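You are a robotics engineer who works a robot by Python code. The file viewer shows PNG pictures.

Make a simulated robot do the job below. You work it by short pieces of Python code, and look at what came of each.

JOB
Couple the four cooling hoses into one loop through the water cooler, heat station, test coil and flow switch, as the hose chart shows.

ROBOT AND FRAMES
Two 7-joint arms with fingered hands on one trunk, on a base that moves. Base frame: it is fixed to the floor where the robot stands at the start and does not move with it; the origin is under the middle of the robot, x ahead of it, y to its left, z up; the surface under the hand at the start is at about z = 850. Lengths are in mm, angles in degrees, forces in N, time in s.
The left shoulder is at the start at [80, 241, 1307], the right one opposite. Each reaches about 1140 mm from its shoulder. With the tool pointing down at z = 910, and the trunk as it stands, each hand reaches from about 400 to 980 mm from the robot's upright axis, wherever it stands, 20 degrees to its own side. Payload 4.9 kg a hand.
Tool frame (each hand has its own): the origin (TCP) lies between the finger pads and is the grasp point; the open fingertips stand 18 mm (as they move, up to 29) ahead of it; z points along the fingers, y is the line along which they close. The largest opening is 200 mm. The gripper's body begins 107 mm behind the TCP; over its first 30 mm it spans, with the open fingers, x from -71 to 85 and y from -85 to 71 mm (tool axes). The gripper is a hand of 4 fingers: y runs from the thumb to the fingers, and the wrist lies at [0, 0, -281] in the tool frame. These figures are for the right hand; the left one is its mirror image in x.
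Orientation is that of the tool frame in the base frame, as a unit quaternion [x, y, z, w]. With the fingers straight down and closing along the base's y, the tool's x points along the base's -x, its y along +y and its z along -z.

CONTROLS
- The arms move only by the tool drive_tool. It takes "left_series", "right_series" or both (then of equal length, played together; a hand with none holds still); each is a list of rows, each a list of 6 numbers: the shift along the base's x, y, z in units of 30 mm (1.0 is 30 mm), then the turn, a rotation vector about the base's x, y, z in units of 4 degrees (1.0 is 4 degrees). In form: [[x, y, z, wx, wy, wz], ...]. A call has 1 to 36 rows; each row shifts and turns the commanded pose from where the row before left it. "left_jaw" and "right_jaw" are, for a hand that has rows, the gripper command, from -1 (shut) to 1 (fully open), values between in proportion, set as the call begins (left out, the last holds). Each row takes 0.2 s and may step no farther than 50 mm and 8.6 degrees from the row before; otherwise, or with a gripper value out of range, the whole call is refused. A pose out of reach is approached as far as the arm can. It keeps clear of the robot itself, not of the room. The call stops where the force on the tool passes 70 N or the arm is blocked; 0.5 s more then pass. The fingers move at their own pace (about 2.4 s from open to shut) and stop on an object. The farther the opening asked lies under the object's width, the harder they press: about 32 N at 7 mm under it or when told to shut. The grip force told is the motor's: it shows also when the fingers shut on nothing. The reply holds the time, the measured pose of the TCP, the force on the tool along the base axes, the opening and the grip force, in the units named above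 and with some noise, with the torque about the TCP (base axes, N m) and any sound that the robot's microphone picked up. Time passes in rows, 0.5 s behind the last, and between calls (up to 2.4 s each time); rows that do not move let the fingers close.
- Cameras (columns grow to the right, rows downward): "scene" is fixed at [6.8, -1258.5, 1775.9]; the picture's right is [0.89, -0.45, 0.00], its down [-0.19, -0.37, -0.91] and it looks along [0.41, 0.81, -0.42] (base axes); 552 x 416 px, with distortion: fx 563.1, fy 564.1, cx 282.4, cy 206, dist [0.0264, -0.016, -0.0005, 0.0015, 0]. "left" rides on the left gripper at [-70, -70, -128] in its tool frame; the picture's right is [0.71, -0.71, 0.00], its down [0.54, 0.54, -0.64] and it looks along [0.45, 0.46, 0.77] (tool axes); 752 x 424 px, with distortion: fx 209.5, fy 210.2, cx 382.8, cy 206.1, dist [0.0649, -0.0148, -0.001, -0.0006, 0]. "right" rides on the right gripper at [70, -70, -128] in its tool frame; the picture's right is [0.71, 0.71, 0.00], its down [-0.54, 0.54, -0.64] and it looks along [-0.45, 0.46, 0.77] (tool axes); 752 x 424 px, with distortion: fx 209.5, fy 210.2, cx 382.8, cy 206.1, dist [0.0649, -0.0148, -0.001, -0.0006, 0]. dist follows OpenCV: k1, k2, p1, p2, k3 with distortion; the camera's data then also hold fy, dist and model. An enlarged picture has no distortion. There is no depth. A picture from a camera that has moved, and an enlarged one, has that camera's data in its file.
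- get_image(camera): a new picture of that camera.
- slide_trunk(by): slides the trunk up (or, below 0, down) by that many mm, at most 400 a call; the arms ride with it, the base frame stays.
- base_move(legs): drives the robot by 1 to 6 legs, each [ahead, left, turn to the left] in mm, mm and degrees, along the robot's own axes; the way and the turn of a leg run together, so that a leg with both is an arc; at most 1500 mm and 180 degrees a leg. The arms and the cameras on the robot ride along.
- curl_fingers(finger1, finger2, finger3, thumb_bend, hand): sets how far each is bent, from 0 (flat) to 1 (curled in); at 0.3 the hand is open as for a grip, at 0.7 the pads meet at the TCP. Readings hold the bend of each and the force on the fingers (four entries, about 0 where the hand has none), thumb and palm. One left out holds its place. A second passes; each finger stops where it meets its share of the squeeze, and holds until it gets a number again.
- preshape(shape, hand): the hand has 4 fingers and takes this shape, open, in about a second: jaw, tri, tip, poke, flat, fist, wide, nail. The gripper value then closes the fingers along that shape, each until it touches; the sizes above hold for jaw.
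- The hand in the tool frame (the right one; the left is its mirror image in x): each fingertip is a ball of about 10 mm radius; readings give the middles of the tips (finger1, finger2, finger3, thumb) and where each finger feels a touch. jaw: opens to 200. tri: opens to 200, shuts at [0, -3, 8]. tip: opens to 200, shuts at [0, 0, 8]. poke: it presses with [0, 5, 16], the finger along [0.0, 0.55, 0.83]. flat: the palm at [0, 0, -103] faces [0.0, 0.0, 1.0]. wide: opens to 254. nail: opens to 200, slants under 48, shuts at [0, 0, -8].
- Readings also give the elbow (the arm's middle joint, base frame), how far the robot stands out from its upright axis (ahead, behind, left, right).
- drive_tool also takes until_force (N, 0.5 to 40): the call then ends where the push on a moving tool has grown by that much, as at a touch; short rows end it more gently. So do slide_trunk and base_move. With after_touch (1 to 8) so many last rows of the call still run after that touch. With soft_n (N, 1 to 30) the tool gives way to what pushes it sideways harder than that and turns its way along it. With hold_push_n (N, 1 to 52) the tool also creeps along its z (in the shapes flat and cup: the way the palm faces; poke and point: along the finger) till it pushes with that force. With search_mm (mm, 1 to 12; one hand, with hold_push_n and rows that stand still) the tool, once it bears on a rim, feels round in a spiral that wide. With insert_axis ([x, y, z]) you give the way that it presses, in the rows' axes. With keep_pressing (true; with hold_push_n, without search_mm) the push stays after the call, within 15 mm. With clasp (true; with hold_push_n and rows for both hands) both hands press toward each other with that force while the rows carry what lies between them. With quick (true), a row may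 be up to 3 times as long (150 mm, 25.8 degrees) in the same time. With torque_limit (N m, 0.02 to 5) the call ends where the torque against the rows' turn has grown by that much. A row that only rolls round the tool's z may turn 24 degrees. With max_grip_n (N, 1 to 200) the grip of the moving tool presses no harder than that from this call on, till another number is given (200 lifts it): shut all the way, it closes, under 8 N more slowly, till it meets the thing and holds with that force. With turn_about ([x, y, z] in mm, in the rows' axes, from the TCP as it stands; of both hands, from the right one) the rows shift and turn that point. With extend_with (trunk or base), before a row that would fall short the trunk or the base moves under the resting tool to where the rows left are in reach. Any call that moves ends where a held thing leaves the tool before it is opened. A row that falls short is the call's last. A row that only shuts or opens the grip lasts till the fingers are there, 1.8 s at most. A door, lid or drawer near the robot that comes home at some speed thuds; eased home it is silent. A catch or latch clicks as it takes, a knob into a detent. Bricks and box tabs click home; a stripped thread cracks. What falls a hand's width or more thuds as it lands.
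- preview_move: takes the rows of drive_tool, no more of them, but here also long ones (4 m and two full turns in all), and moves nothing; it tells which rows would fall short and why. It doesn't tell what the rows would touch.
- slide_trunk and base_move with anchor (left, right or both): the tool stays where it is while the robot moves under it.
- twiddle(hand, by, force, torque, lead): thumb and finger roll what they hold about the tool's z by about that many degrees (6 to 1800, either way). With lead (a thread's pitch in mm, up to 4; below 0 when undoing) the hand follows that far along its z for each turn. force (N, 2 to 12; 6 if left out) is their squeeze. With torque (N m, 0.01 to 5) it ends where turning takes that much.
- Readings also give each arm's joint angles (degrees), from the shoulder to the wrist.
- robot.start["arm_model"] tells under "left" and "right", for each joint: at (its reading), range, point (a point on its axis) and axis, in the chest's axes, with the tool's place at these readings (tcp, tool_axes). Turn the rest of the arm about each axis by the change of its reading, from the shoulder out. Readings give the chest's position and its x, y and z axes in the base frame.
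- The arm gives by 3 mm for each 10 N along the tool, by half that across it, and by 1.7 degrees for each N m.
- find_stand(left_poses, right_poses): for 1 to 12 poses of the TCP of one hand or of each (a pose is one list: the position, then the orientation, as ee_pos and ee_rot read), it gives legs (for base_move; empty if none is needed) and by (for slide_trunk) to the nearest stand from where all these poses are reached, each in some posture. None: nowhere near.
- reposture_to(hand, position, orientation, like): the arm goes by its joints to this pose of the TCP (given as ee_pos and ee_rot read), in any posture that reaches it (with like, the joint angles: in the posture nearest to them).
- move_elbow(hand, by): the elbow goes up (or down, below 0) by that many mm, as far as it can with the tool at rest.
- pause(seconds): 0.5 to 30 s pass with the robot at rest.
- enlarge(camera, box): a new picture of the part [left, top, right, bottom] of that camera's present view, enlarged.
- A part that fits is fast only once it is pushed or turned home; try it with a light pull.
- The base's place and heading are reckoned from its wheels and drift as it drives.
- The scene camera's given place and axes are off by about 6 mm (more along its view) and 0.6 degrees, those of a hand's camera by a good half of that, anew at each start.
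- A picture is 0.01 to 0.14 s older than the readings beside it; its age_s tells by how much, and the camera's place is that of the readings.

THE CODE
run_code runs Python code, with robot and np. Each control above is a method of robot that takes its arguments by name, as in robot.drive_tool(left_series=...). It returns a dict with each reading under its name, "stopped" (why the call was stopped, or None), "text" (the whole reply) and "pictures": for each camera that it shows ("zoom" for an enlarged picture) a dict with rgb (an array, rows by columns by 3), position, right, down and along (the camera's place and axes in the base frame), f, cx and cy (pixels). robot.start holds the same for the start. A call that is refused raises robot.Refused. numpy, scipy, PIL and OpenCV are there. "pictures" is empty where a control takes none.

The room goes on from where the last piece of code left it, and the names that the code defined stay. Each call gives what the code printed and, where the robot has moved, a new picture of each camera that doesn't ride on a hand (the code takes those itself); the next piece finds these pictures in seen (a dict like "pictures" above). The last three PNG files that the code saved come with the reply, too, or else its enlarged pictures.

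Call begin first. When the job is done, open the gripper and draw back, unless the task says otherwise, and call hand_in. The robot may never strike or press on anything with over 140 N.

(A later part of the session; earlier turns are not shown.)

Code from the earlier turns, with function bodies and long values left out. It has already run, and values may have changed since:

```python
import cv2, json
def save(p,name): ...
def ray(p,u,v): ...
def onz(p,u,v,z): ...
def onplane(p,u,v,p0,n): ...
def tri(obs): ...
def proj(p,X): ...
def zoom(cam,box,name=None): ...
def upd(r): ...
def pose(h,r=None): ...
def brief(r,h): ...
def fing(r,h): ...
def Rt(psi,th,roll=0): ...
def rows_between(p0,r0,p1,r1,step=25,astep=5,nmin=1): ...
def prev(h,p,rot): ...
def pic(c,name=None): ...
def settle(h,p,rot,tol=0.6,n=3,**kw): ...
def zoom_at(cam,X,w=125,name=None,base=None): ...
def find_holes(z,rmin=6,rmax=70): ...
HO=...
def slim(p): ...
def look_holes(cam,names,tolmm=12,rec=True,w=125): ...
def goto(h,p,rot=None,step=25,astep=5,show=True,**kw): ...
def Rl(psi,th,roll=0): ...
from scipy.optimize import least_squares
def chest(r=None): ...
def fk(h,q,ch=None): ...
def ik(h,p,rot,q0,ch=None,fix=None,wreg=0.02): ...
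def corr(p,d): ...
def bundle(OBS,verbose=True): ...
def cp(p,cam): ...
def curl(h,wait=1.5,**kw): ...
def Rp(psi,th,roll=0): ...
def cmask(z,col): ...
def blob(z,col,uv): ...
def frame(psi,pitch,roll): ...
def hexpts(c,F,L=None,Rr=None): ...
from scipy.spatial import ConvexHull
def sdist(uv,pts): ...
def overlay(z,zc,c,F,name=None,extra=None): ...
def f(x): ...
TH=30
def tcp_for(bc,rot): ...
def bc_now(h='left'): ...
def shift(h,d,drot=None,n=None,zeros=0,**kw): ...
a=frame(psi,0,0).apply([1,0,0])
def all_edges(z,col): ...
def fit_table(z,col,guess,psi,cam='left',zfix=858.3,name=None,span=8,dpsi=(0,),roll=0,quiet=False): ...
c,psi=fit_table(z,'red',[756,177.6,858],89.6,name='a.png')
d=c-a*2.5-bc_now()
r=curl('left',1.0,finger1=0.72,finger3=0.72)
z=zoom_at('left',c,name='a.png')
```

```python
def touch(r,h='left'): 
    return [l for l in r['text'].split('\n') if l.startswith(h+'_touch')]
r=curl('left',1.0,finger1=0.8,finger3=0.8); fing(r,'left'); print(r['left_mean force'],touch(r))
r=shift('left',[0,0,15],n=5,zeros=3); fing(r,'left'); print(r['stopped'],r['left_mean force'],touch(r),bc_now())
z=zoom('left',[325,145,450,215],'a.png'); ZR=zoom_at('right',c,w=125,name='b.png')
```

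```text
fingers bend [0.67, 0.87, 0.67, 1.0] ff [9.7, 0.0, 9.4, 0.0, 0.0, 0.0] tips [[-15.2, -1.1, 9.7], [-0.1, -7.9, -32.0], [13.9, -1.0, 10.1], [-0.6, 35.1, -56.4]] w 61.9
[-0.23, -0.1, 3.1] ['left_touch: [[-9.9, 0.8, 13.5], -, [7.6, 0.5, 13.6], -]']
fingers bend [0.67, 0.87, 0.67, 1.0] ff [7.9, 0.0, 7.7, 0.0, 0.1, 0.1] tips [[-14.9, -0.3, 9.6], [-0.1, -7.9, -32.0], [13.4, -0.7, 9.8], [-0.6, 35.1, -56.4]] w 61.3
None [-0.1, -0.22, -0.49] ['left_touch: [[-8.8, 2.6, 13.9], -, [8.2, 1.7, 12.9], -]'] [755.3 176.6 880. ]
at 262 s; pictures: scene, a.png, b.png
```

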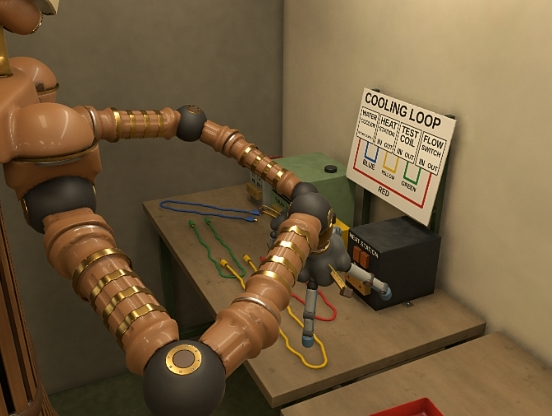

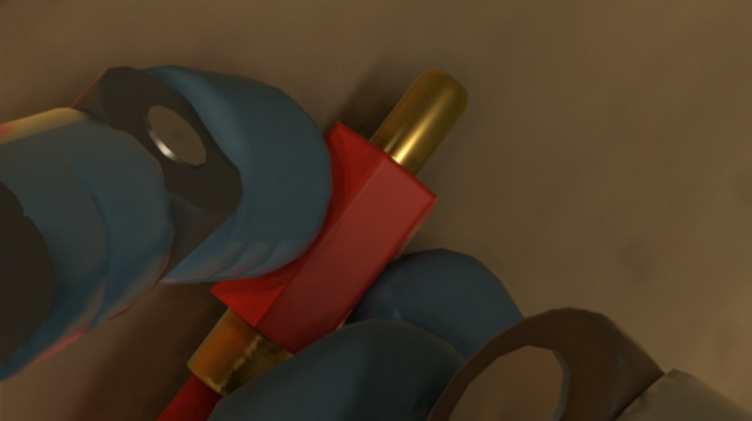

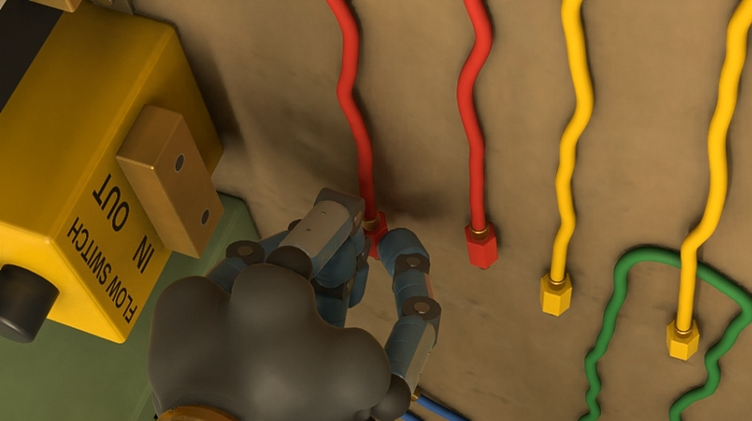

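```python
def obs_pose(campos,az=75,th=60):
    rot=Rt(az,th); return np.array(campos,float)-rot.apply([70,-70,-128]),rot
r=upd(robot.drive_tool(right_series=[[0]*6],right_jaw=-0.5)); r=upd(robot.preshape(shape='fist',hand='right')); r=upd(robot.pause(seconds=2)); fing(r,'right')
p,ro=obs_pose([730,-340,1000]); print(p,prev('right',p,ro))
YAW=0.7
r=goto('left',tcp_for([755,165,915],Rp(80,TH)),Rp(80,TH),step=10,astep=3)
r=goto('left',tcp_for([770,120,915],Rp(40,TH)),Rp(40,TH),step=10,astep=3)
r=goto('left',tcp_for([785,77,915],Rp(YAW,TH)),Rp(YAW,TH),step=10,astep=3)
fing(r,'left');print(touch(r))
z=zoom('left',[325,135,450,205],'a.png'); ZR=zoom_at('right',[810,77,910],w=125,name='b.png')
```

```text
fist bend [0.77, 0.78, 0.77, 1.0] ff [0.0, 0.1, 0.0, 0.1, 0.1, 0.0] tips [[6.7, -6.8, -13.9], [-2.9, 3.7, -12.6], [-5.1, -9.4, -13.6], [-0.4, 2.2, -30.6]] w 0.0
[ 700.1 -181.   996.6] every row is in reach
right fingertips at the last pose, as now bent (base frame): [[702.0, -198.0, 998.0], [694.0, -189.0, 1006.0], [706.0, -192.0, 1008.0], [691.0, -205.0, 1012.0]]
goto left pos [753.5 160.2 921.7] err [-0.8 -0.9 -0.2] aerr [0.  0.1 0.3] F [0.9, -1.7, -0.2] stop None elbow [514.7, 344.5, 1320.9] J [18.3, 87.3, -112.4, 81.1, 73.3, -92.1, -33.3] []
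goto left pos [768.5 116.2 922.9] err [ 1.6 -1.2  1. ] aerr [-0.2 -0.1 -0.3] F [0.1, -1.0, -0.6] stop None elbow [511.1, 367.8, 1358.4] J [21.2, 91.8, -117.4, 95.0, 61.0, -76.8, -56.5] []
goto left pos [778.8  75.9 919.5] err [-2.2 -1.1 -2.4] aerr [0.  0.1 0.1] F [0.0, 0.0, 0.0] stop None elbow [499.0, 409.0, 1373.7] J [26.1, 94.3, -120.4, 101.1, 52.8, -56.5, -85.5] []
fingers bend [0.68, 0.87, 0.69, 1.0] ff [6.3, 0.1, 6.1, 0.0, 0.0, 0.1] tips [[-13.0, 1.6, 8.7], [0.7, -8.7, -31.1], [12.5, -2.2, 9.4], [-0.4, 34.7, -56.0]] w 59.2
['left_touch: [[-7.9, 0.0, 14.1], -, [5.9, 1.3, 12.4], -]']
at 278 s; pictures: scene, a.png, b.png
```

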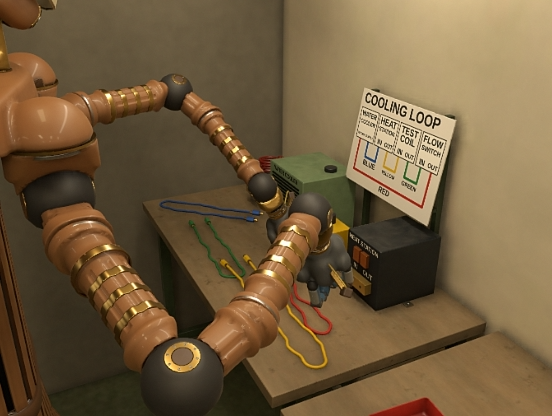

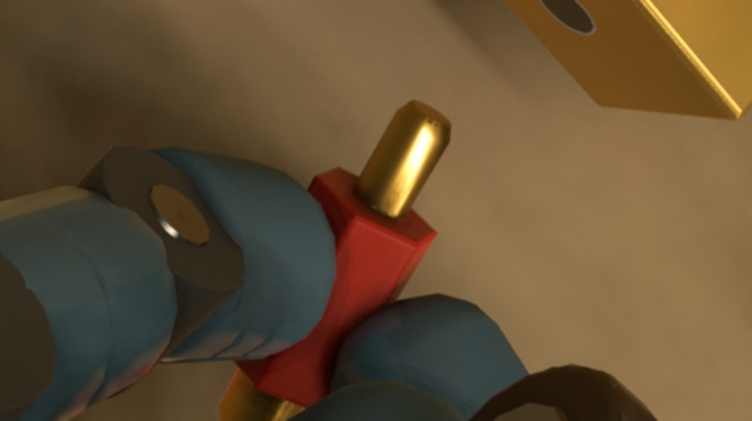

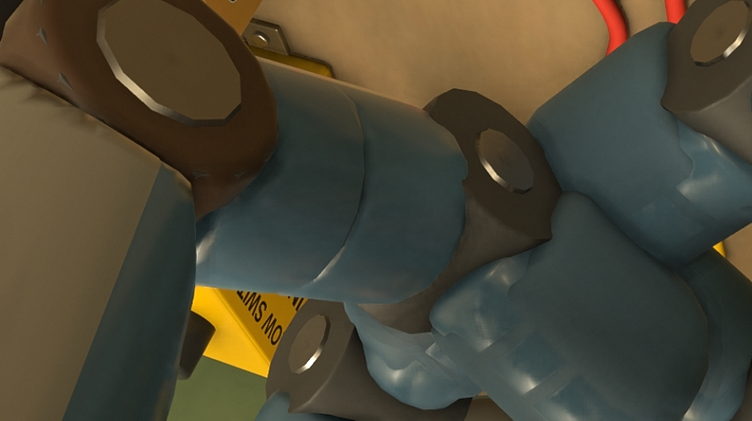

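```python
r=goto('right',p,ro); fing(r,'left');print(touch(r),r['left_ft_torque'])
z=zoom('left',[325,135,450,205],'a.png'); ZR=zoom_at('right',[790,77,910],w=125,name='b.png'); pic('right','c.png')
```

```text
goto right pos [ 699.3 -178.1  997.1] err [-0.8  2.9  0.5] aerr [ 0.1 -0.  -0.3] F [-0.3, -1.5, 0.0] stop None elbow [245.2, -559.6, 1093.8] J [69.1, 53.2, -85.0, 100.3, 101.7, -61.4, -147.3] []
fingers bend [0.68, 0.87, 0.69, 1.0] ff [6.5, 0.0, 6.1, 0.0, 0.0, 0.1] tips [[-13.0, 1.6, 8.7], [0.7, -8.7, -31.1], [12.5, -2.2, 9.4], [-0.4, 34.7, -56.0]] w 59.2
['left_touch: [[-7.0, -0.5, 14.3], -, [5.8, 0.8, 12.6], -]'] [-0.02, -0.01, 0.01]
at 280 s; pictures: scene, a.png, b.png, c.png
```

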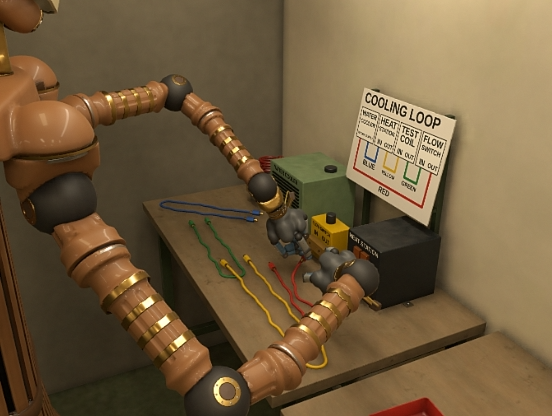

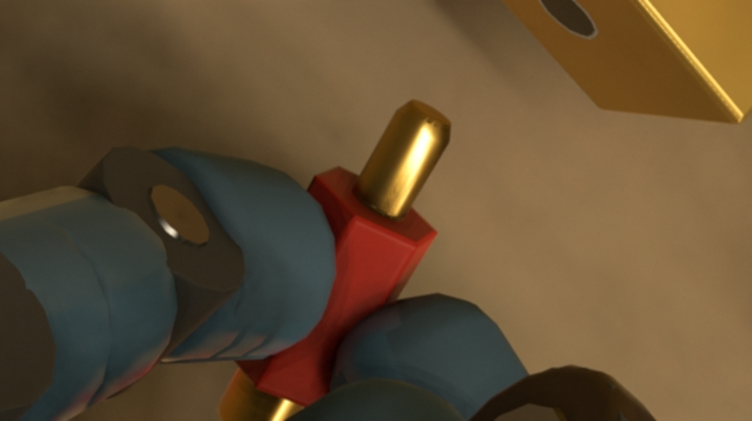

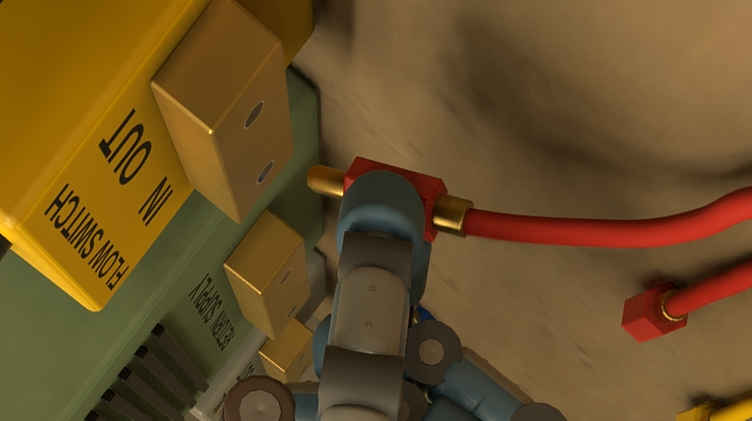

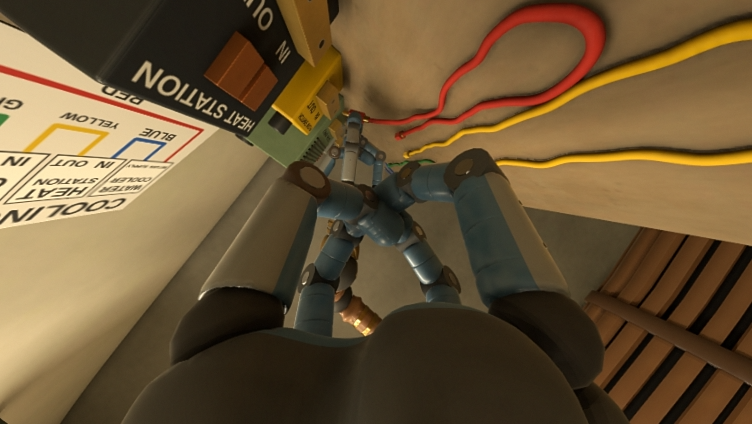

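```python
def anchor(z,cam,hole,uv=None):
    zc=cp(z,cam); X=HO[hole]
    if uv is None:
        pr=proj(zc,X)[0]; k=min(find_holes(z),key=lambda k:np.hypot(k[0]-pr[0],k[1]-pr[1])); uv=k[:2]; 
    o,d=ray(zc,*uv); off=(X-o)-d*((X-o)@d); zc['position']=o+off
    print(cam,'anchor uv',np.round(uv,1),'off',off); return zc
def axis_from(zl,l1,l2,zr,r1,r2):
    n1=np.cross(ray(zl,*l1)[1],ray(zl,*l2)[1]); n2=np.cross(ray(zr,*r1)[1],ray(zr,*r2)[1]); a=np.cross(n1,n2); a/=np.linalg.norm(a)
    tip,res=tri([(zl,*l1),(zr,*r1)]); 
    if a@(tip-onplane(zl,*l2,tip,n2/np.linalg.norm(n2)))<0: a=-a
    return tip,a,res
def yp(a): return np.degrees(np.arctan2(a[1],a[0])),np.degrees(np.arcsin(a[2]))
zl=anchor(z,'left','fOUT',(567,12)); zr=anchor(ZR,'right','fOUT',(254,115))
tip,a,res=axis_from(zl,(428,112),(385,197),zr,(308,177),(467,218)); print(tip,tip-HO['fOUT'],res,yp(a))
p0,r0=pose('left'); print('centre in tool',r0.inv().apply(tip-28*a-p0),'axis tool',np.round(r0.inv().apply(a),2))
```

```text
left anchor uv [567  12] off [ 1.5 -0.1  0.6]
right anchor uv [254 115] off [-2.6  0.2 -1.8]
[813.4  84.  912. ] [-22.1   7.3   2.1] [0.6 0.6] (np.float64(21.234247148523327), np.float64(19.803222677887423))
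centre in tool [ 1.6 -0.3 19.4] axis tool [-0.3 -0.9  0.1]
at 280 s; pictures: none, as the robot has not moved
```

```python
r=goto('right',[620,-330,1050],Rt(65,50),show=False)
r=goto('left',tcp_for([770,120,900],Rp(40,TH)),Rp(40,TH),step=10,astep=3)
r=goto('left',tcp_for([752,172,885],Rp(88,TH)),Rp(88,TH),step=10,astep=3)
fing(r,'left');print(touch(r))
r=shift('left',[0,0,-22],n=22,until_force=1.5); print(r['stopped'],bc_now(),r['left_ft_force']); fing(r,'left')
z=zoom('left',[325,135,450,205],'a.png')
```

```text
goto left pos [767.2 119.6 908.3] err [0.3 2.2 1.4] aerr [ 0.4  0.1 -0.2] F [-0.4, 0.1, 0.6] stop None elbow [510.7, 371.1, 1338.4] J [21.5, 89.6, -116.5, 94.2, 59.3, -78.2, -57.3] []
goto left pos [761.  138.1 901.1] err [  9.1 -29.9   9.2] aerr [  0.3   0.  -30.4] F [0.1, -0.4, 0.3] stop stopped in row 8 (left hand): the held thing left the tool; the commanded pose is now the measured one elbow [516.7, 356.9, 1319.5] J [19.8, 88.0, -114.7, 88.8, 64.5, -85.2, -46.3] []
fingers bend [0.71, 0.87, 0.71, 1.0] ff [0.0, 0.0, 0.0, 0.0, 0.0, 0.1] tips [[-7.5, 0.7, 6.8], [-0.1, -9.7, -31.7], [7.2, -1.4, 4.8], [0.3, 33.8, -57.5]] w 56.8
[]
stopped in row 20 (left hand): the force on the tool changed by as much as was asked; the commanded pose now lies on the row's line, as far along as the tool got [763.5 140.3 876. ] [-0.2, 0.2, 0.5]
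fingers bend [0.71, 0.87, 0.71, 1.0] ff [0.0, 0.0, 0.1, 0.1, 0.0, 0.1] tips [[-7.5, 0.7, 6.8], [-0.2, -7.8, -32.2], [7.2, -1.4, 4.8], [0.4, 35.3, -55.9]] w 56.9
at 292 s; pictures: scene, a.png
```

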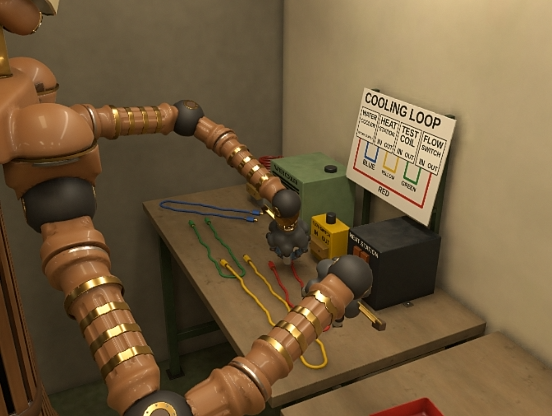

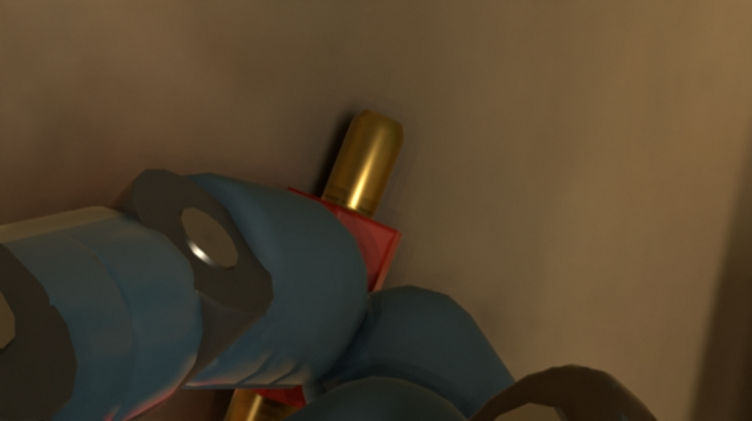

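```python
r=shift('left',[0,0,50]); r=curl('left',1,finger1=0.6,finger3=0.6)
r=goto('left',tcp_for([755,110,925],Rp(80,TH)),Rp(80,TH),show=False); r=upd(robot.pause(seconds=0.5))
z=zoom_at('left',[763,143,858]); c,psi=fit_table(z,'red',[763,143,858],75,name='a.png',span=14,dpsi=range(-20,21,5))
pic('left','b.png')
```

```text
plug red [765.5 141.3 857.5] psi 74.2 medres 0.29 n 192 cost 0.9
at 298 s; pictures: scene, a.png, b.png
```

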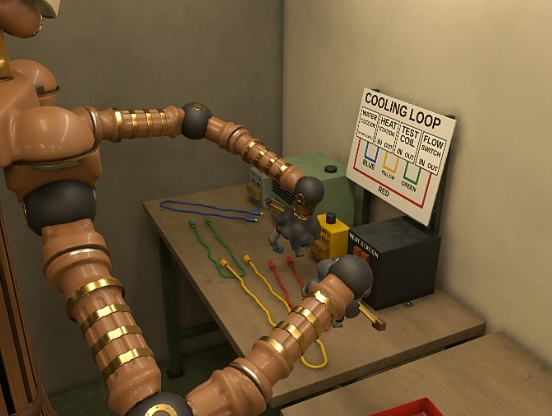

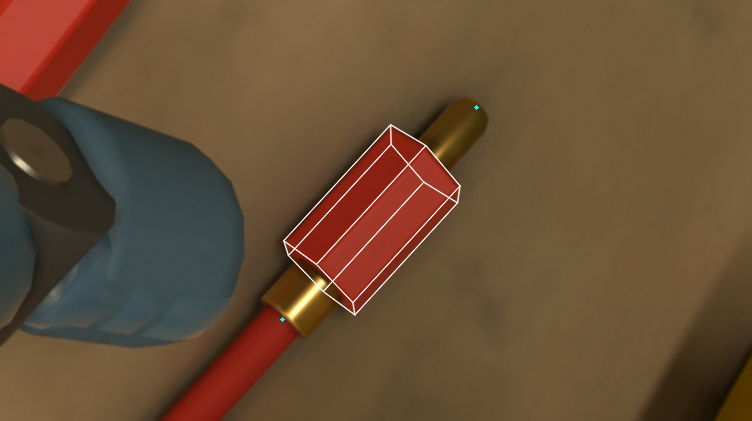

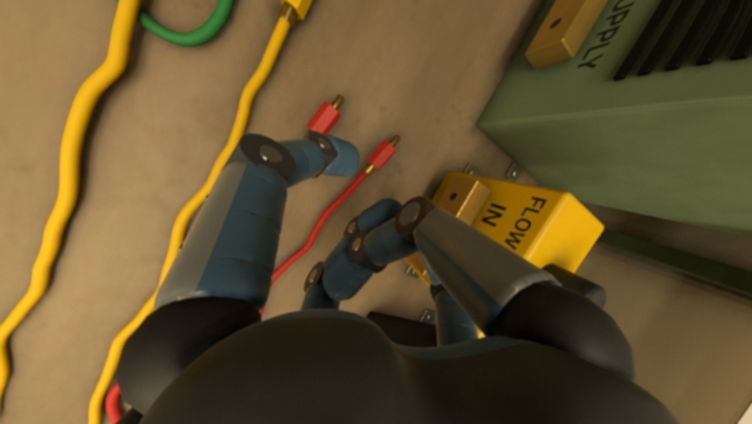

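```python
cA,psiA=c,psi
r=goto('left',tcp_for([715,150,925],Rp(90,TH)),Rp(90,TH),show=False); r=upd(robot.pause(seconds=0.5))
z=zoom_at('left',[694,178,858]); c,psi=fit_table(z,'red',[694,178,858],90,name='a.png',span=12,dpsi=range(-10,11,5))
r=goto('right',[600,-380,1080],Rt(65,50),show=False)
print(prev('left',[c[0],c[1],960],Rl(psi,0)))
r=goto('left',[c[0],c[1],960],Rl(psi,0))
r=curl('left',1.5,finger2=0.5); r=curl('left',2,thumb_bend=0.5)
r=upd(robot.preshape(shape='tip',hand='left')); r=upd(robot.drive_tool(left_series=[[0]*6],left_jaw=-0.65)); r=upd(robot.pause(seconds=1.5)); fing(r,'left')
pic('left','b.png')
```

```text
plug red [715.8 167.3 858.3] psi 96.7 medres 1.06 n 11 cost 6.8
every row is in reach
left fingertips at the last pose, as now bent (base frame): [[719.0, 132.0, 950.0], [707.0, 166.0, 990.0], [711.0, 202.0, 950.0], [749.0, 171.0, 1014.0]]
goto left pos [713.7 166.4 958.5] err [-2.1 -0.9 -1.5] aerr [ 0.2 -0.1  0. ] F [0.2, 0.2, 0.9] stop None elbow [442.2, 482.9, 1255.6] J [39.4, 77.0, -91.6, 94.9, 76.6, -89.6, 62.4] []
tip bend [0.0, 0.63, 0.0, 0.63] ff [0.0, 0.0, 0.0, 0.0, 0.0, 0.0] tips [[-143.9, 0.9, -10.7], [-0.6, 27.0, 7.6], [145.7, -0.1, -13.6], [0.3, -27.2, 7.4]] w 34.2
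at 317 s; pictures: scene, a.png, b.png
```

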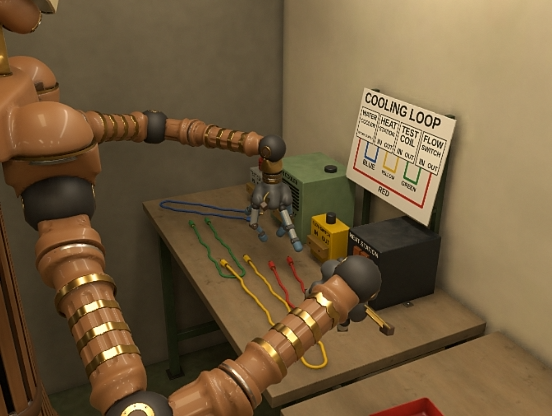

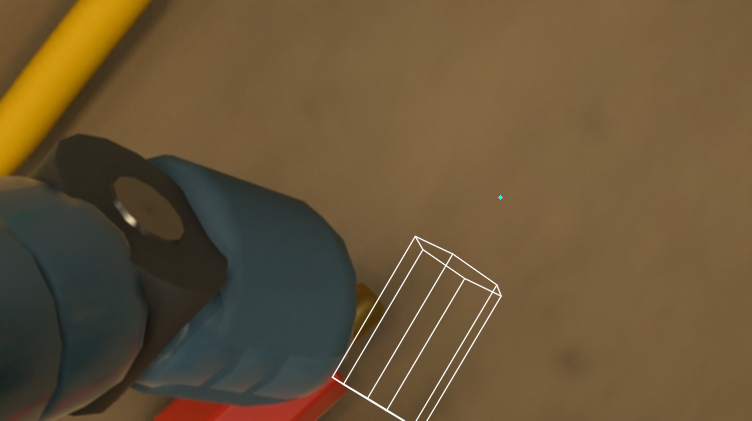

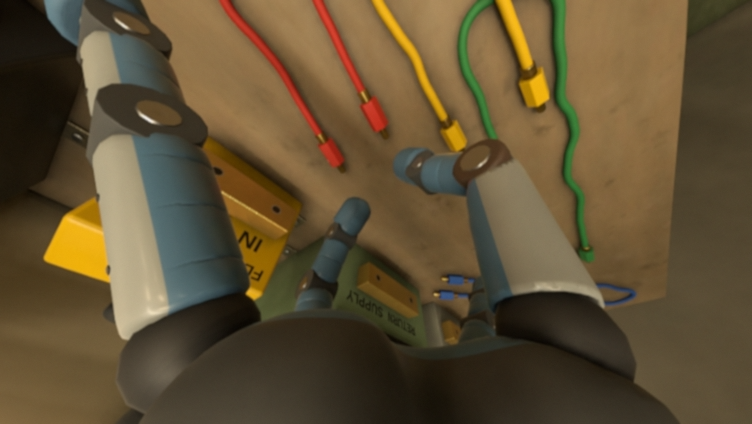

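```python
PL=cp(pic('left'),'left'); g=onz(PL,374,113,858); print(g,onz(PL,331,153,858),onz(PL,455,135,858),onz(PL,534,88,858))
z=zoom_at('left',g); c,psi=fit_table(z,'red',g,80,name='a.png',span=8,dpsi=range(-20,21,5))
```

```text
[700.6 138.5 858. ] [767.1 140.4 858. ] [647.  211.4 858. ] [571.3 217.7 858. ]
plug red [701.8 140.2 856.4] psi 79.0 medres 0.27 n 231 cost 1.0
at 317 s; pictures: a.png
```

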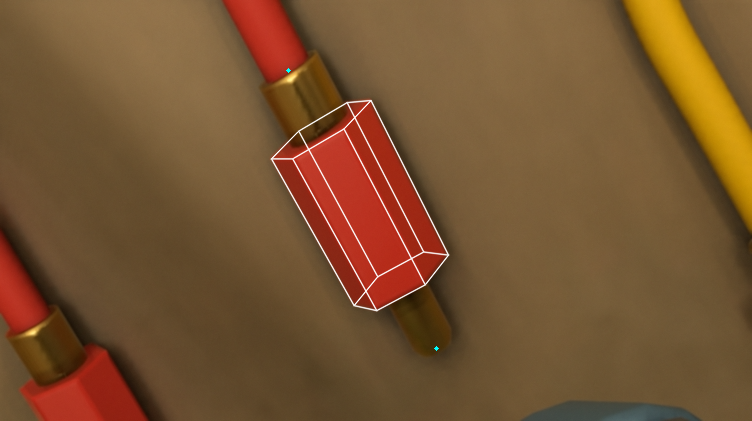

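```python
rot=Rl(psi,0); a=frame(psi,0,0).apply([1,0,0])
r=goto('left',tcp_for(c-a*2+[0,0,30],rot),rot); r=upd(robot.pause(seconds=0.5))
z=zoom_at('left',c); c,psi=fit_table(z,'red',c,psi,name='a.png',span=5)
d=c-a*2-bc_now(); print(d)
r=shift('left',[d[0],d[1],-15],zeros=2); print(bc_now())
r=shift('left',[0,0,-20],n=20,until_force=2.5); print(r['stopped'],bc_now(),r['left_ft_force']); 
r=upd(robot.pause(seconds=0.5)); print(bc_now(),r['left_mean force']); fing(r,'left'); print(touch(r))
z=zoom_at('left',c,name='b.png')
r=upd(robot.drive_tool(left_series=[[0]*6]*3,left_jaw=-1)); r=upd(robot.pause(seconds=1)); print(bc_now(),r['left_mean force'],r['left_finger_force']); fing(r,'left'); print(touch(r))
z=zoom_at('left',c,name='c.png')
```

```text
goto left pos [701.2 139.3 896.4] err [-0.2  1.1  2. ] aerr [0.2 0.3 0.3] F [0.7, -0.6, 0.0] stop None elbow [446.7, 470.0, 1229.1] J [37.1, 74.0, -96.6, 93.4, 73.5, -84.6, 47.3] []
plug red [701.6 140.  856.8] psi 79.1 medres 0.26 n 191 cost 1.7
[  0.1  -1.  -31.1]
[699.7 137.2 873.4]
stopped in row 12 (left hand): the force on the tool changed by as much as was asked; the commanded pose now lies on the row's line, as far along as the tool got [701.5 138.3 861.3] [0.1, 0.2, 0.3]
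[701.5 138.4 861.3] [0.23, -0.07, 0.11]
tip bend [0.0, 0.63, 0.0, 0.63] ff [0.0, 0.0, 0.0, 0.0, 0.0, 0.0] tips [[-143.9, 0.9, -10.7], [-0.6, 27.0, 7.6], [145.7, -0.1, -13.6], [0.3, -27.2, 7.4]] w 34.2
[]
[701.1 137.3 863.2] [-0.16, 0.22, 1.48] 4.8
tip bend [0.03, 0.67, 0.11, 0.68] ff [0.1, 5.6, 0.0, 0.0, 5.3, 0.0] tips [[-138.6, 0.6, -7.2], [-0.3, 17.3, 9.3], [138.7, -0.6, -6.5], [-0.1, -14.9, 8.1]] w 11.2
['left_touch: [-, [0.3, 11.5, 11.9], -, [0.2, -7.8, 12.0]]']
at 325 s; pictures: scene, a.png, b.png, c.png
```

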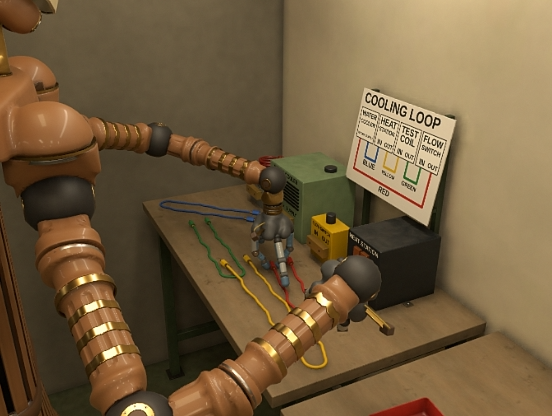

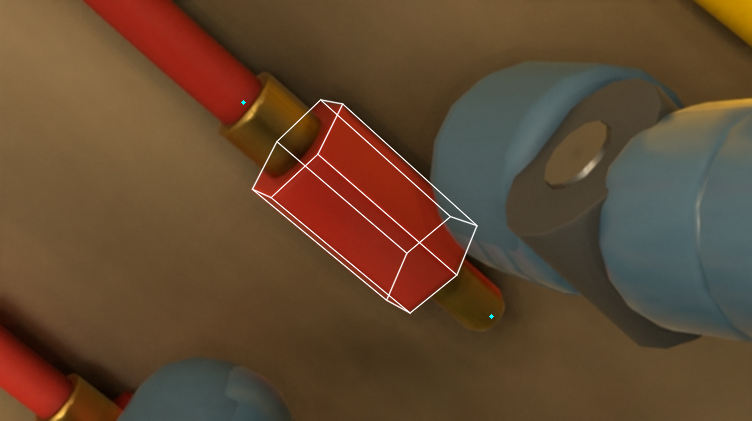

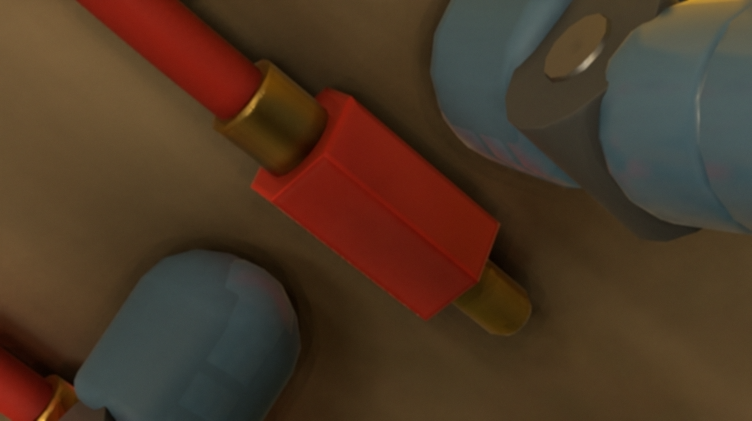

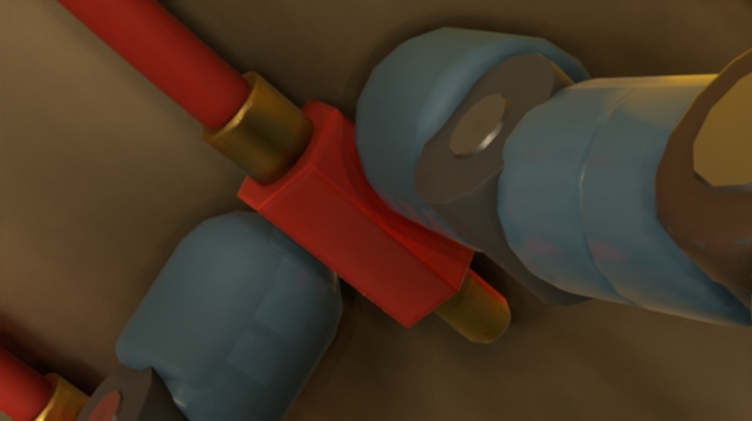

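```python
r=upd(robot.drive_tool(left_series=[[0]*6]*3,left_jaw=-0.65)); r=shift('left',[0,0,60])
r=upd(robot.preshape(shape='nail',hand='left')); r=upd(robot.drive_tool(left_series=[[0]*6],left_jaw=-0.68)); r=upd(robot.pause(seconds=2)); fing(r,'left')
z=zoom_at('left',c); c,psi=fit_table(z,'red',c,psi,span=6,dpsi=(-5,0,5))
p0,_=pose('left'); a=frame(psi,0,0).apply([1,0,0])
r=goto('left',np.r_[(c-a*2)[:2],868],Rl(psi,0)); r=upd(robot.pause(seconds=0.5)); print(r['left_mean force'])
z=zoom_at('left',c); c,psi=fit_table(z,'red',c,psi,span=6,name='a.png'); d=c-a*2-pose('left')[0]; print(d)
r=shift('left',[d[0],d[1],-5],zeros=2);  print(pose('left')[0],r['left_mean force'])
r=upd(robot.drive_tool(left_series=[[0]*6]*8,hold_push_n=3)); print(pose('left')[0],r['left_mean force'],r['stopped']); fing(r,'left'); print(touch(r))
z=zoom_at('left',c,name='b.png')
```

```text
nail bend [0.0, 0.7, 0.0, 0.59] ff [0.1, 0.1, 0.0, 0.1, 0.0, 0.1] tips [[-144.2, 0.8, -13.5], [0.2, 25.1, -8.0], [145.6, -0.4, -12.2], [-0.2, -26.5, -7.0]] w 31.3
plug red [701.2 139.2 857.1] psi 78.1 medres 0.26 n 197 cost 1.1
goto left pos [700.5 137.3 867. ] err [-0.3  0.  -1. ] aerr [-0.1 -0.2 -0.2] F [-0.2, -0.2, 0.1] stop None elbow [444.8, 462.7, 1213.6] J [36.9, 72.4, -98.1, 92.1, 71.7, -82.5, 45.5] []
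[-0.2, -0.14, -0.06]
plug red [701.9 139.8 857.8] psi 77.7 medres 0.4 n 223 cost 1.8
[ 0.6  1.  -9.7]
[703.9 139.  862.5] [0.15, -0.58, -0.19]
[702.2 138.2 854.1] [-0.12, -0.07, 0.29] None
nail bend [0.0, 0.69, 0.0, 0.59] ff [0.0, 0.3, 0.0, 0.1, 0.1, 0.1] tips [[-144.2, 0.8, -13.5], [0.0, 26.1, -8.0], [145.6, -0.4, -12.2], [-0.6, -24.4, -8.1]] w 32.1
[]
at 339 s; pictures: scene, a.png, b.png
```

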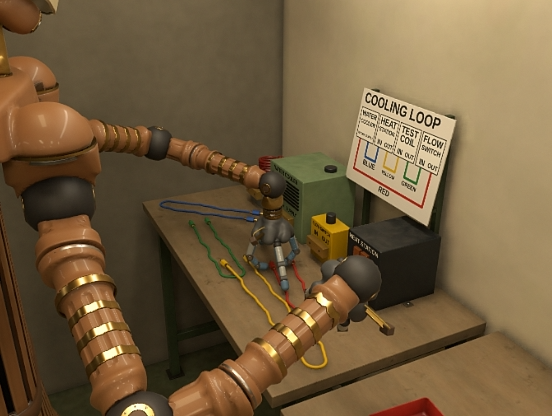

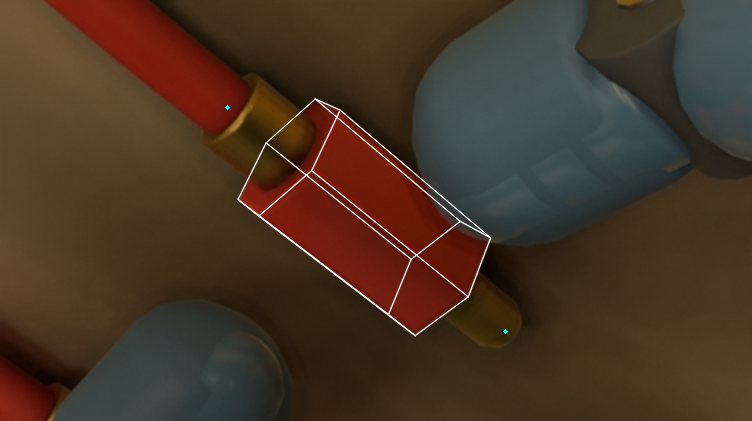

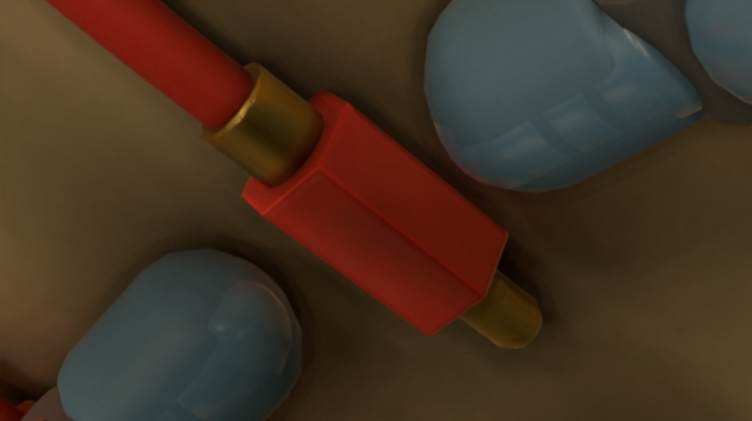

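```python
r=upd(robot.drive_tool(left_series=[[0]*6]*8,hold_push_n=3)); print(pose('left')[0],r['left_mean force'],r['stopped']); fing(r,'left'); print(touch(r))
r=upd(robot.drive_tool(left_series=[[0]*6]*8,hold_push_n=3,left_jaw=-1)); print(pose('left')[0],r['left_mean force'],r['stopped'],r['left_finger_force']); fing(r,'left'); print(touch(r))
z=zoom_at('left',c,name='a.png')
r=shift('left',[0,0,12],n=3,zeros=4); print(pose('left')[0],r['left_mean force'],r['stopped'],r['left_finger_force']); fing(r,'left'); print(touch(r))
z=zoom_at('left',c+[0,0,12],name='b.png')
```

```text
[702.5 137.1 851.4] [0.28, 0.5, 2.0] None
nail bend [0.0, 0.69, 0.0, 0.59] ff [0.0, 0.0, 0.1, 0.1, 0.0, 0.0] tips [[-146.1, 0.2, -12.9], [0.0, 26.1, -8.0], [145.6, -0.4, -12.2], [-0.5, -26.1, -8.1]] w 32.8
[]
[703.  136.5 856.8] [-0.56, -0.18, 4.62] None 6.4
nail bend [0.0, 0.72, 0.14, 0.63] ff [0.0, 5.7, 1.4, 0.0, 5.6, 0.1] tips [[-141.3, 0.3, -9.7], [1.1, 16.9, -7.4], [133.3, -0.6, -3.2], [-0.2, -15.9, -6.7]] w 10.8
['left_touch: [-, [0.6, 9.9, -4.7], [132.8, 0.2, 4.9], [0.0, -9.2, -4.1]]']
[701.5 137.  867. ] [-0.3, -0.15, 0.01] None 5.6
nail bend [0.04, 0.72, 0.05, 0.63] ff [0.0, 5.3, 0.0, 0.1, 5.1, 0.1] tips [[-139.6, -0.1, -7.0], [-0.1, 16.7, -6.4], [139.3, 0.4, -8.0], [-0.2, -15.9, -6.7]] w 10.8
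['left_touch: [-, [-0.4, 10.0, -3.8], -, [0.3, -9.3, -4.4]]']
at 345 s; pictures: scene, a.png, b.png
```

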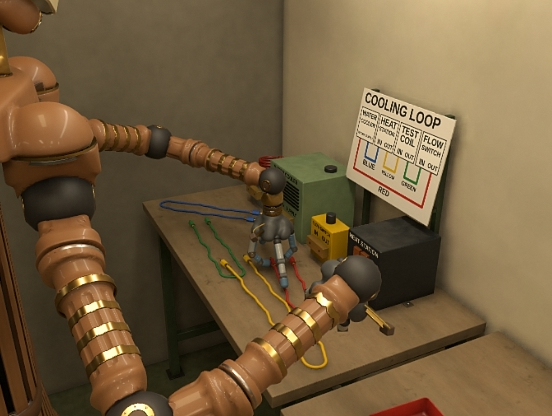

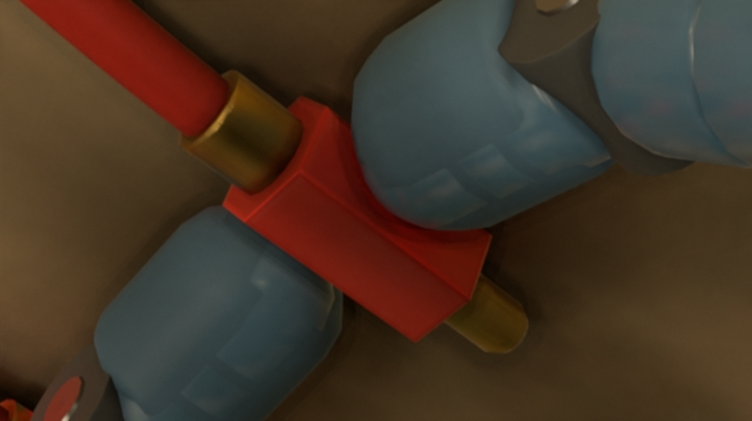

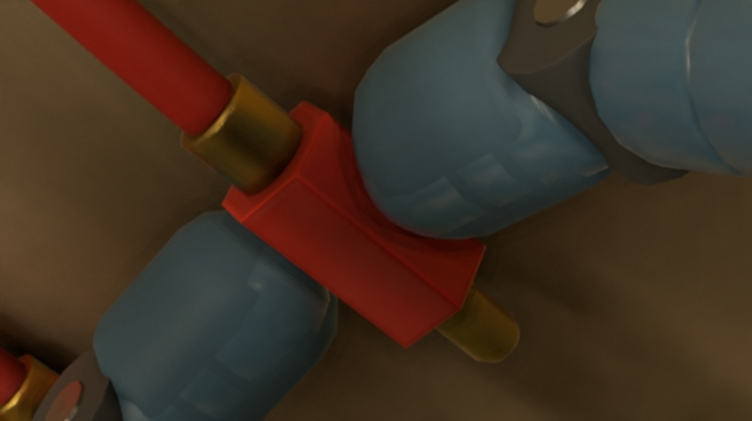

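```python
r=shift('left',[0,0,-11],n=4,zeros=2); r=upd(robot.drive_tool(left_series=[[0]*6]*4,left_jaw=-0.65)); r=shift('left',[0,0,60])
r=upd(robot.preshape(shape='tip',hand='left')); r=upd(robot.drive_tool(left_series=[[0]*6],left_jaw=-0.7)); r=upd(robot.pause(seconds=2)); fing(r,'left')
z=zoom_at('left',c); c,psi=fit_table(z,'red',c,psi,span=6,dpsi=(-5,0,5))
rot=Rl(psi,0); a=frame(psi,0,0).apply([1,0,0])
r=goto('left',tcp_for(c-a*2+[0,0,25],rot),rot); r=upd(robot.pause(seconds=0.5))
z=zoom_at('left',c); c,psi=fit_table(z,'red',c,psi,span=5)
d=c-a*2-bc_now(); print(d)
r=shift('left',[d[0],d[1],d[2]+5],zeros=2); print(bc_now(),r['left_mean force'])
for i in range(8):
    r=shift('left',[0,0,-1.2],zeros=3); print(bc_now(),r['left_mean force'],r['left_fingertips'][1],r['left_fingertips'][3])
    if r['left_mean force'][2]>6: break
r=upd(robot.drive_tool(left_series=[[0]*6]*3,left_jaw=-1)); r=upd(robot.pause(seconds=1)); print(bc_now(),r['left_mean force'],r['left_finger_force']); fing(r,'left'); print(touch(r))
z=zoom_at('left',c,name='a.png')
```

```text
tip bend [0.0, 0.64, 0.0, 0.64] ff [0.1, 0.1, 0.1, 0.1, 0.0, 0.0] tips [[-146.5, -0.1, -13.1], [0.5, 24.1, 7.5], [146.5, -0.5, -14.2], [-0.4, -25.1, 8.3]] w 30.5
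plug red [704.3 140.1 857.2] psi 77.0 medres 0.26 n 158 cost 2.4
goto left pos [704.2 138.4 890.1] err [ 0.3  0.3 -0.1] aerr [ 0.2 -0.  -0.1] F [0.4, 0.8, -0.2] stop None elbow [446.7, 465.2, 1219.0] J [37.0, 72.7, -95.9, 92.8, 72.2, -85.2, 44.4] []
plug red [703.8 139.3 857.9] psi 76.6 medres 0.26 n 194 cost 1.8
[ -0.7  -1.  -24.4]
[701.8 137.1 863.3] [-0.08, 0.02, -0.29]
[702.2 137.5 861.4] [0.12, -0.06, -0.09] [0.5, 24.1, 7.5] [-0.4, -25.1, 8.3]
[702.  137.  860.9] [-0.15, 0.31, 0.8] [0.5, 24.1, 7.5] [0.5, -23.6, 7.8]
[701.2 137.9 861.2] [-0.67, 1.62, 6.97] [0.5, 24.1, 7.5] [0.5, -23.6, 7.8]
[701.4 137.6 860.7] [-0.4, 0.06, 4.96] 4.8
tip bend [0.11, 0.67, 0.0, 0.67] ff [0.1, 5.6, 0.0, 0.0, 7.2, 0.0] tips [[-137.6, 0.5, -7.1], [-0.2, 16.8, 7.0], [140.7, -0.1, -9.5], [0.3, -14.9, 7.0]] w 16.1
['left_touch: [-, [-0.2, 11.0, 11.7], -, [0.6, -9.6, 11.7]]']
at 366 s; pictures: scene, a.png
```

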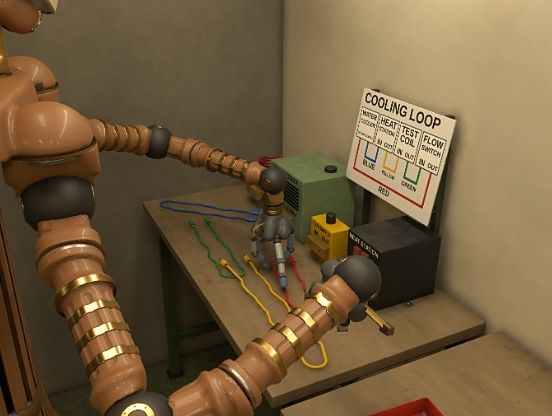

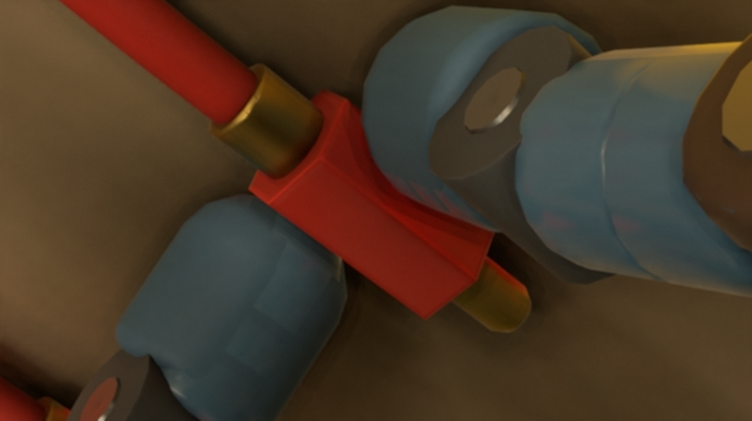

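```python
def st(r,h='left'):
    print('t',r['t'],'bend',r[h+'_bend'],'ff',r[h+'_finger forces'][:5],'tips',r[h+'_fingertips'],touch(r,h),'F',r.get(h+'_mean force',r[h+'_ft_force']),r['stopped'] or '')
r=shift('left',[0,0,12],n=3,zeros=4); st(r)
r=upd(robot.pause(seconds=5)); st(r)
z=zoom('left',[325,145,450,215],'a.png')
r=curl('left',1,finger2=0.8,thumb_bend=0.8); st(r)
r=upd(robot.pause(seconds=5)); st(r)
z=zoom('left',[325,145,450,215],'b.png')
```

```text
t 367.2 bend [0.11, 0.68, 0.0, 0.67] ff [0.0, 2.7, 0.1, 0.1, 2.7] tips [[-137.6, 0.5, -7.1], [-0.2, 16.8, 7.0], [140.7, -0.1, -9.5], [0.3, -14.9, 7.0]] ['left_touch: [-, [0.8, 9.6, 10.7], -, [0.3, -8.4, 10.4]]'] F [0.04, 0.11, -0.17] 
t 372.2 bend [0.0, 0.7, 0.0, 0.69] ff [0.1, 1.9, 0.1, 0.0, 3.0] tips [[-138.7, 0.9, -7.6], [-0.9, 10.9, 5.5], [139.1, -0.9, -6.6], [-0.2, -8.9, 6.6]] ['left_touch: [-, [-0.1, 6.1, 12.0], -, [-0.3, -4.5, 12.1]]'] F [-0.23, 0.07, 0.55] 
t 374.4 bend [0.0, 0.7, 0.0, 0.68] ff [0.0, 0.0, 0.1, 0.0, 0.1] tips [[-138.7, 0.9, -7.6], [-0.9, 10.9, 5.5], [139.1, -0.9, -6.6], [0.5, -1.7, 3.1]] [] F [-0.8, 0.4, 5.22] 
t 379.4 bend [0.06, 0.7, 0.0, 0.68] ff [0.0, 0.1, 0.0, 0.1, 0.1] tips [[-136.5, -1.0, -5.8], [-0.9, 10.9, 5.5], [139.1, -0.9, -6.6], [0.5, -1.7, 3.1]] [] F [-0.89, 0.26, 5.04]
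at 379 s; pictures: scene, a.png, b.png
```

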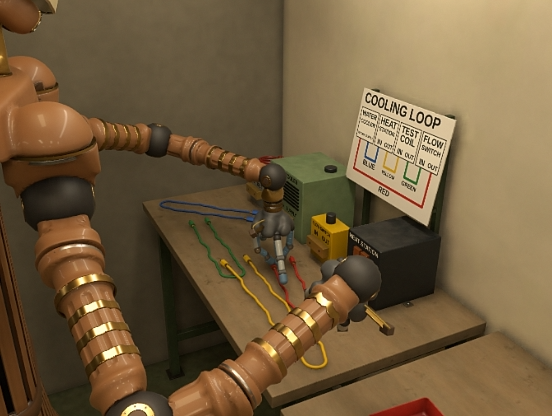

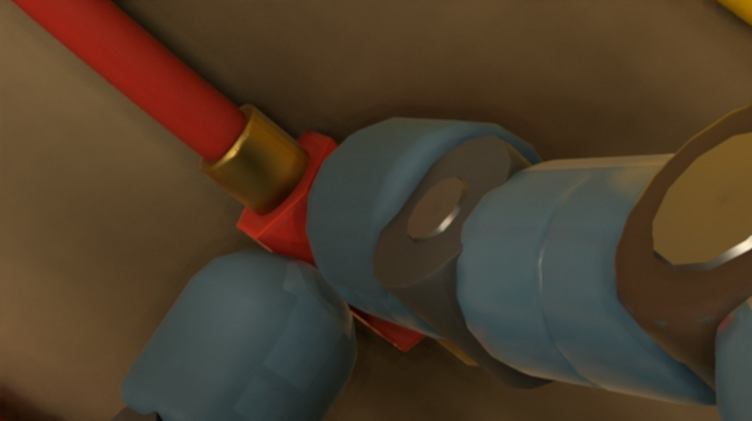

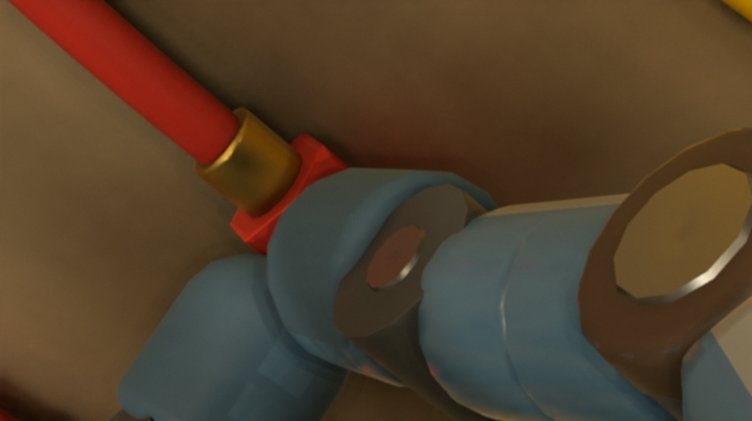

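```python
r=curl('left',1,finger2=0.6,thumb_bend=0.6); r=shift('left',[0,0,90])
def tuck(h='left'):
    curl(h,2,finger1=0.5,finger3=0.5,finger2=0.45,thumb_bend=0.45)
    curl(h,2.5,thumb_bend=1.0); curl(h,2.5,finger2=1.0); r=curl(h,1,finger1=0.62,finger3=0.62); fing(r,h)
tuck()
rot=Rp(psi,TH); a=frame(psi,0,0).apply([1,0,0])
r=goto('left',tcp_for(c-a*20+[0,0,80],rot),rot)
def locate(col,c,psi,name=None,span=8,dps=(-10,-5,0,5,10),roll=0):
    z=zoom_at('left',c); return fit_table(z,col,c,psi,span=span,dpsi=dps,name=name,roll=roll)
r=goto('left',tcp_for(c-a*15+[0,0,40],rot),rot); r=upd(robot.pause(seconds=0.5))
c,psi=locate('red',c,psi,'a.png')
```

```text
fingers bend [0.62, 0.86, 0.55, 1.0] ff [0.1, 0.0, 0.1, 0.1, 0.0, 0.1] tips [[-30.6, -0.2, 8.0], [0.3, -6.4, -32.2], [42.2, 0.6, 15.2], [0.3, 34.6, -54.3]] w 63.1
goto left pos [697.7 116.3 946.6] err [-0.6  0.3  1.8] aerr [ 0.3  0.4 -0.1] F [0.4, 0.1, -0.2] stop None elbow [515.4, 347.4, 1321.4] J [18.7, 87.8, -108.3, 92.1, 72.8, -98.5, -28.0] []
goto left pos [701.3 123.1 903. ] err [ 1.9  2.3 -1.8] aerr [ 0.1  0.3 -0.1] F [0.8, -0.5, -0.6] stop None elbow [515.1, 341.3, 1298.3] J [18.4, 85.6, -111.0, 90.1, 70.6, -95.5, -28.0] []
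plug red [703.3 141.2 856.3] psi 77.3 medres 0.35 n 211 cost 1.3
at 402 s; pictures: scene, a.png
```

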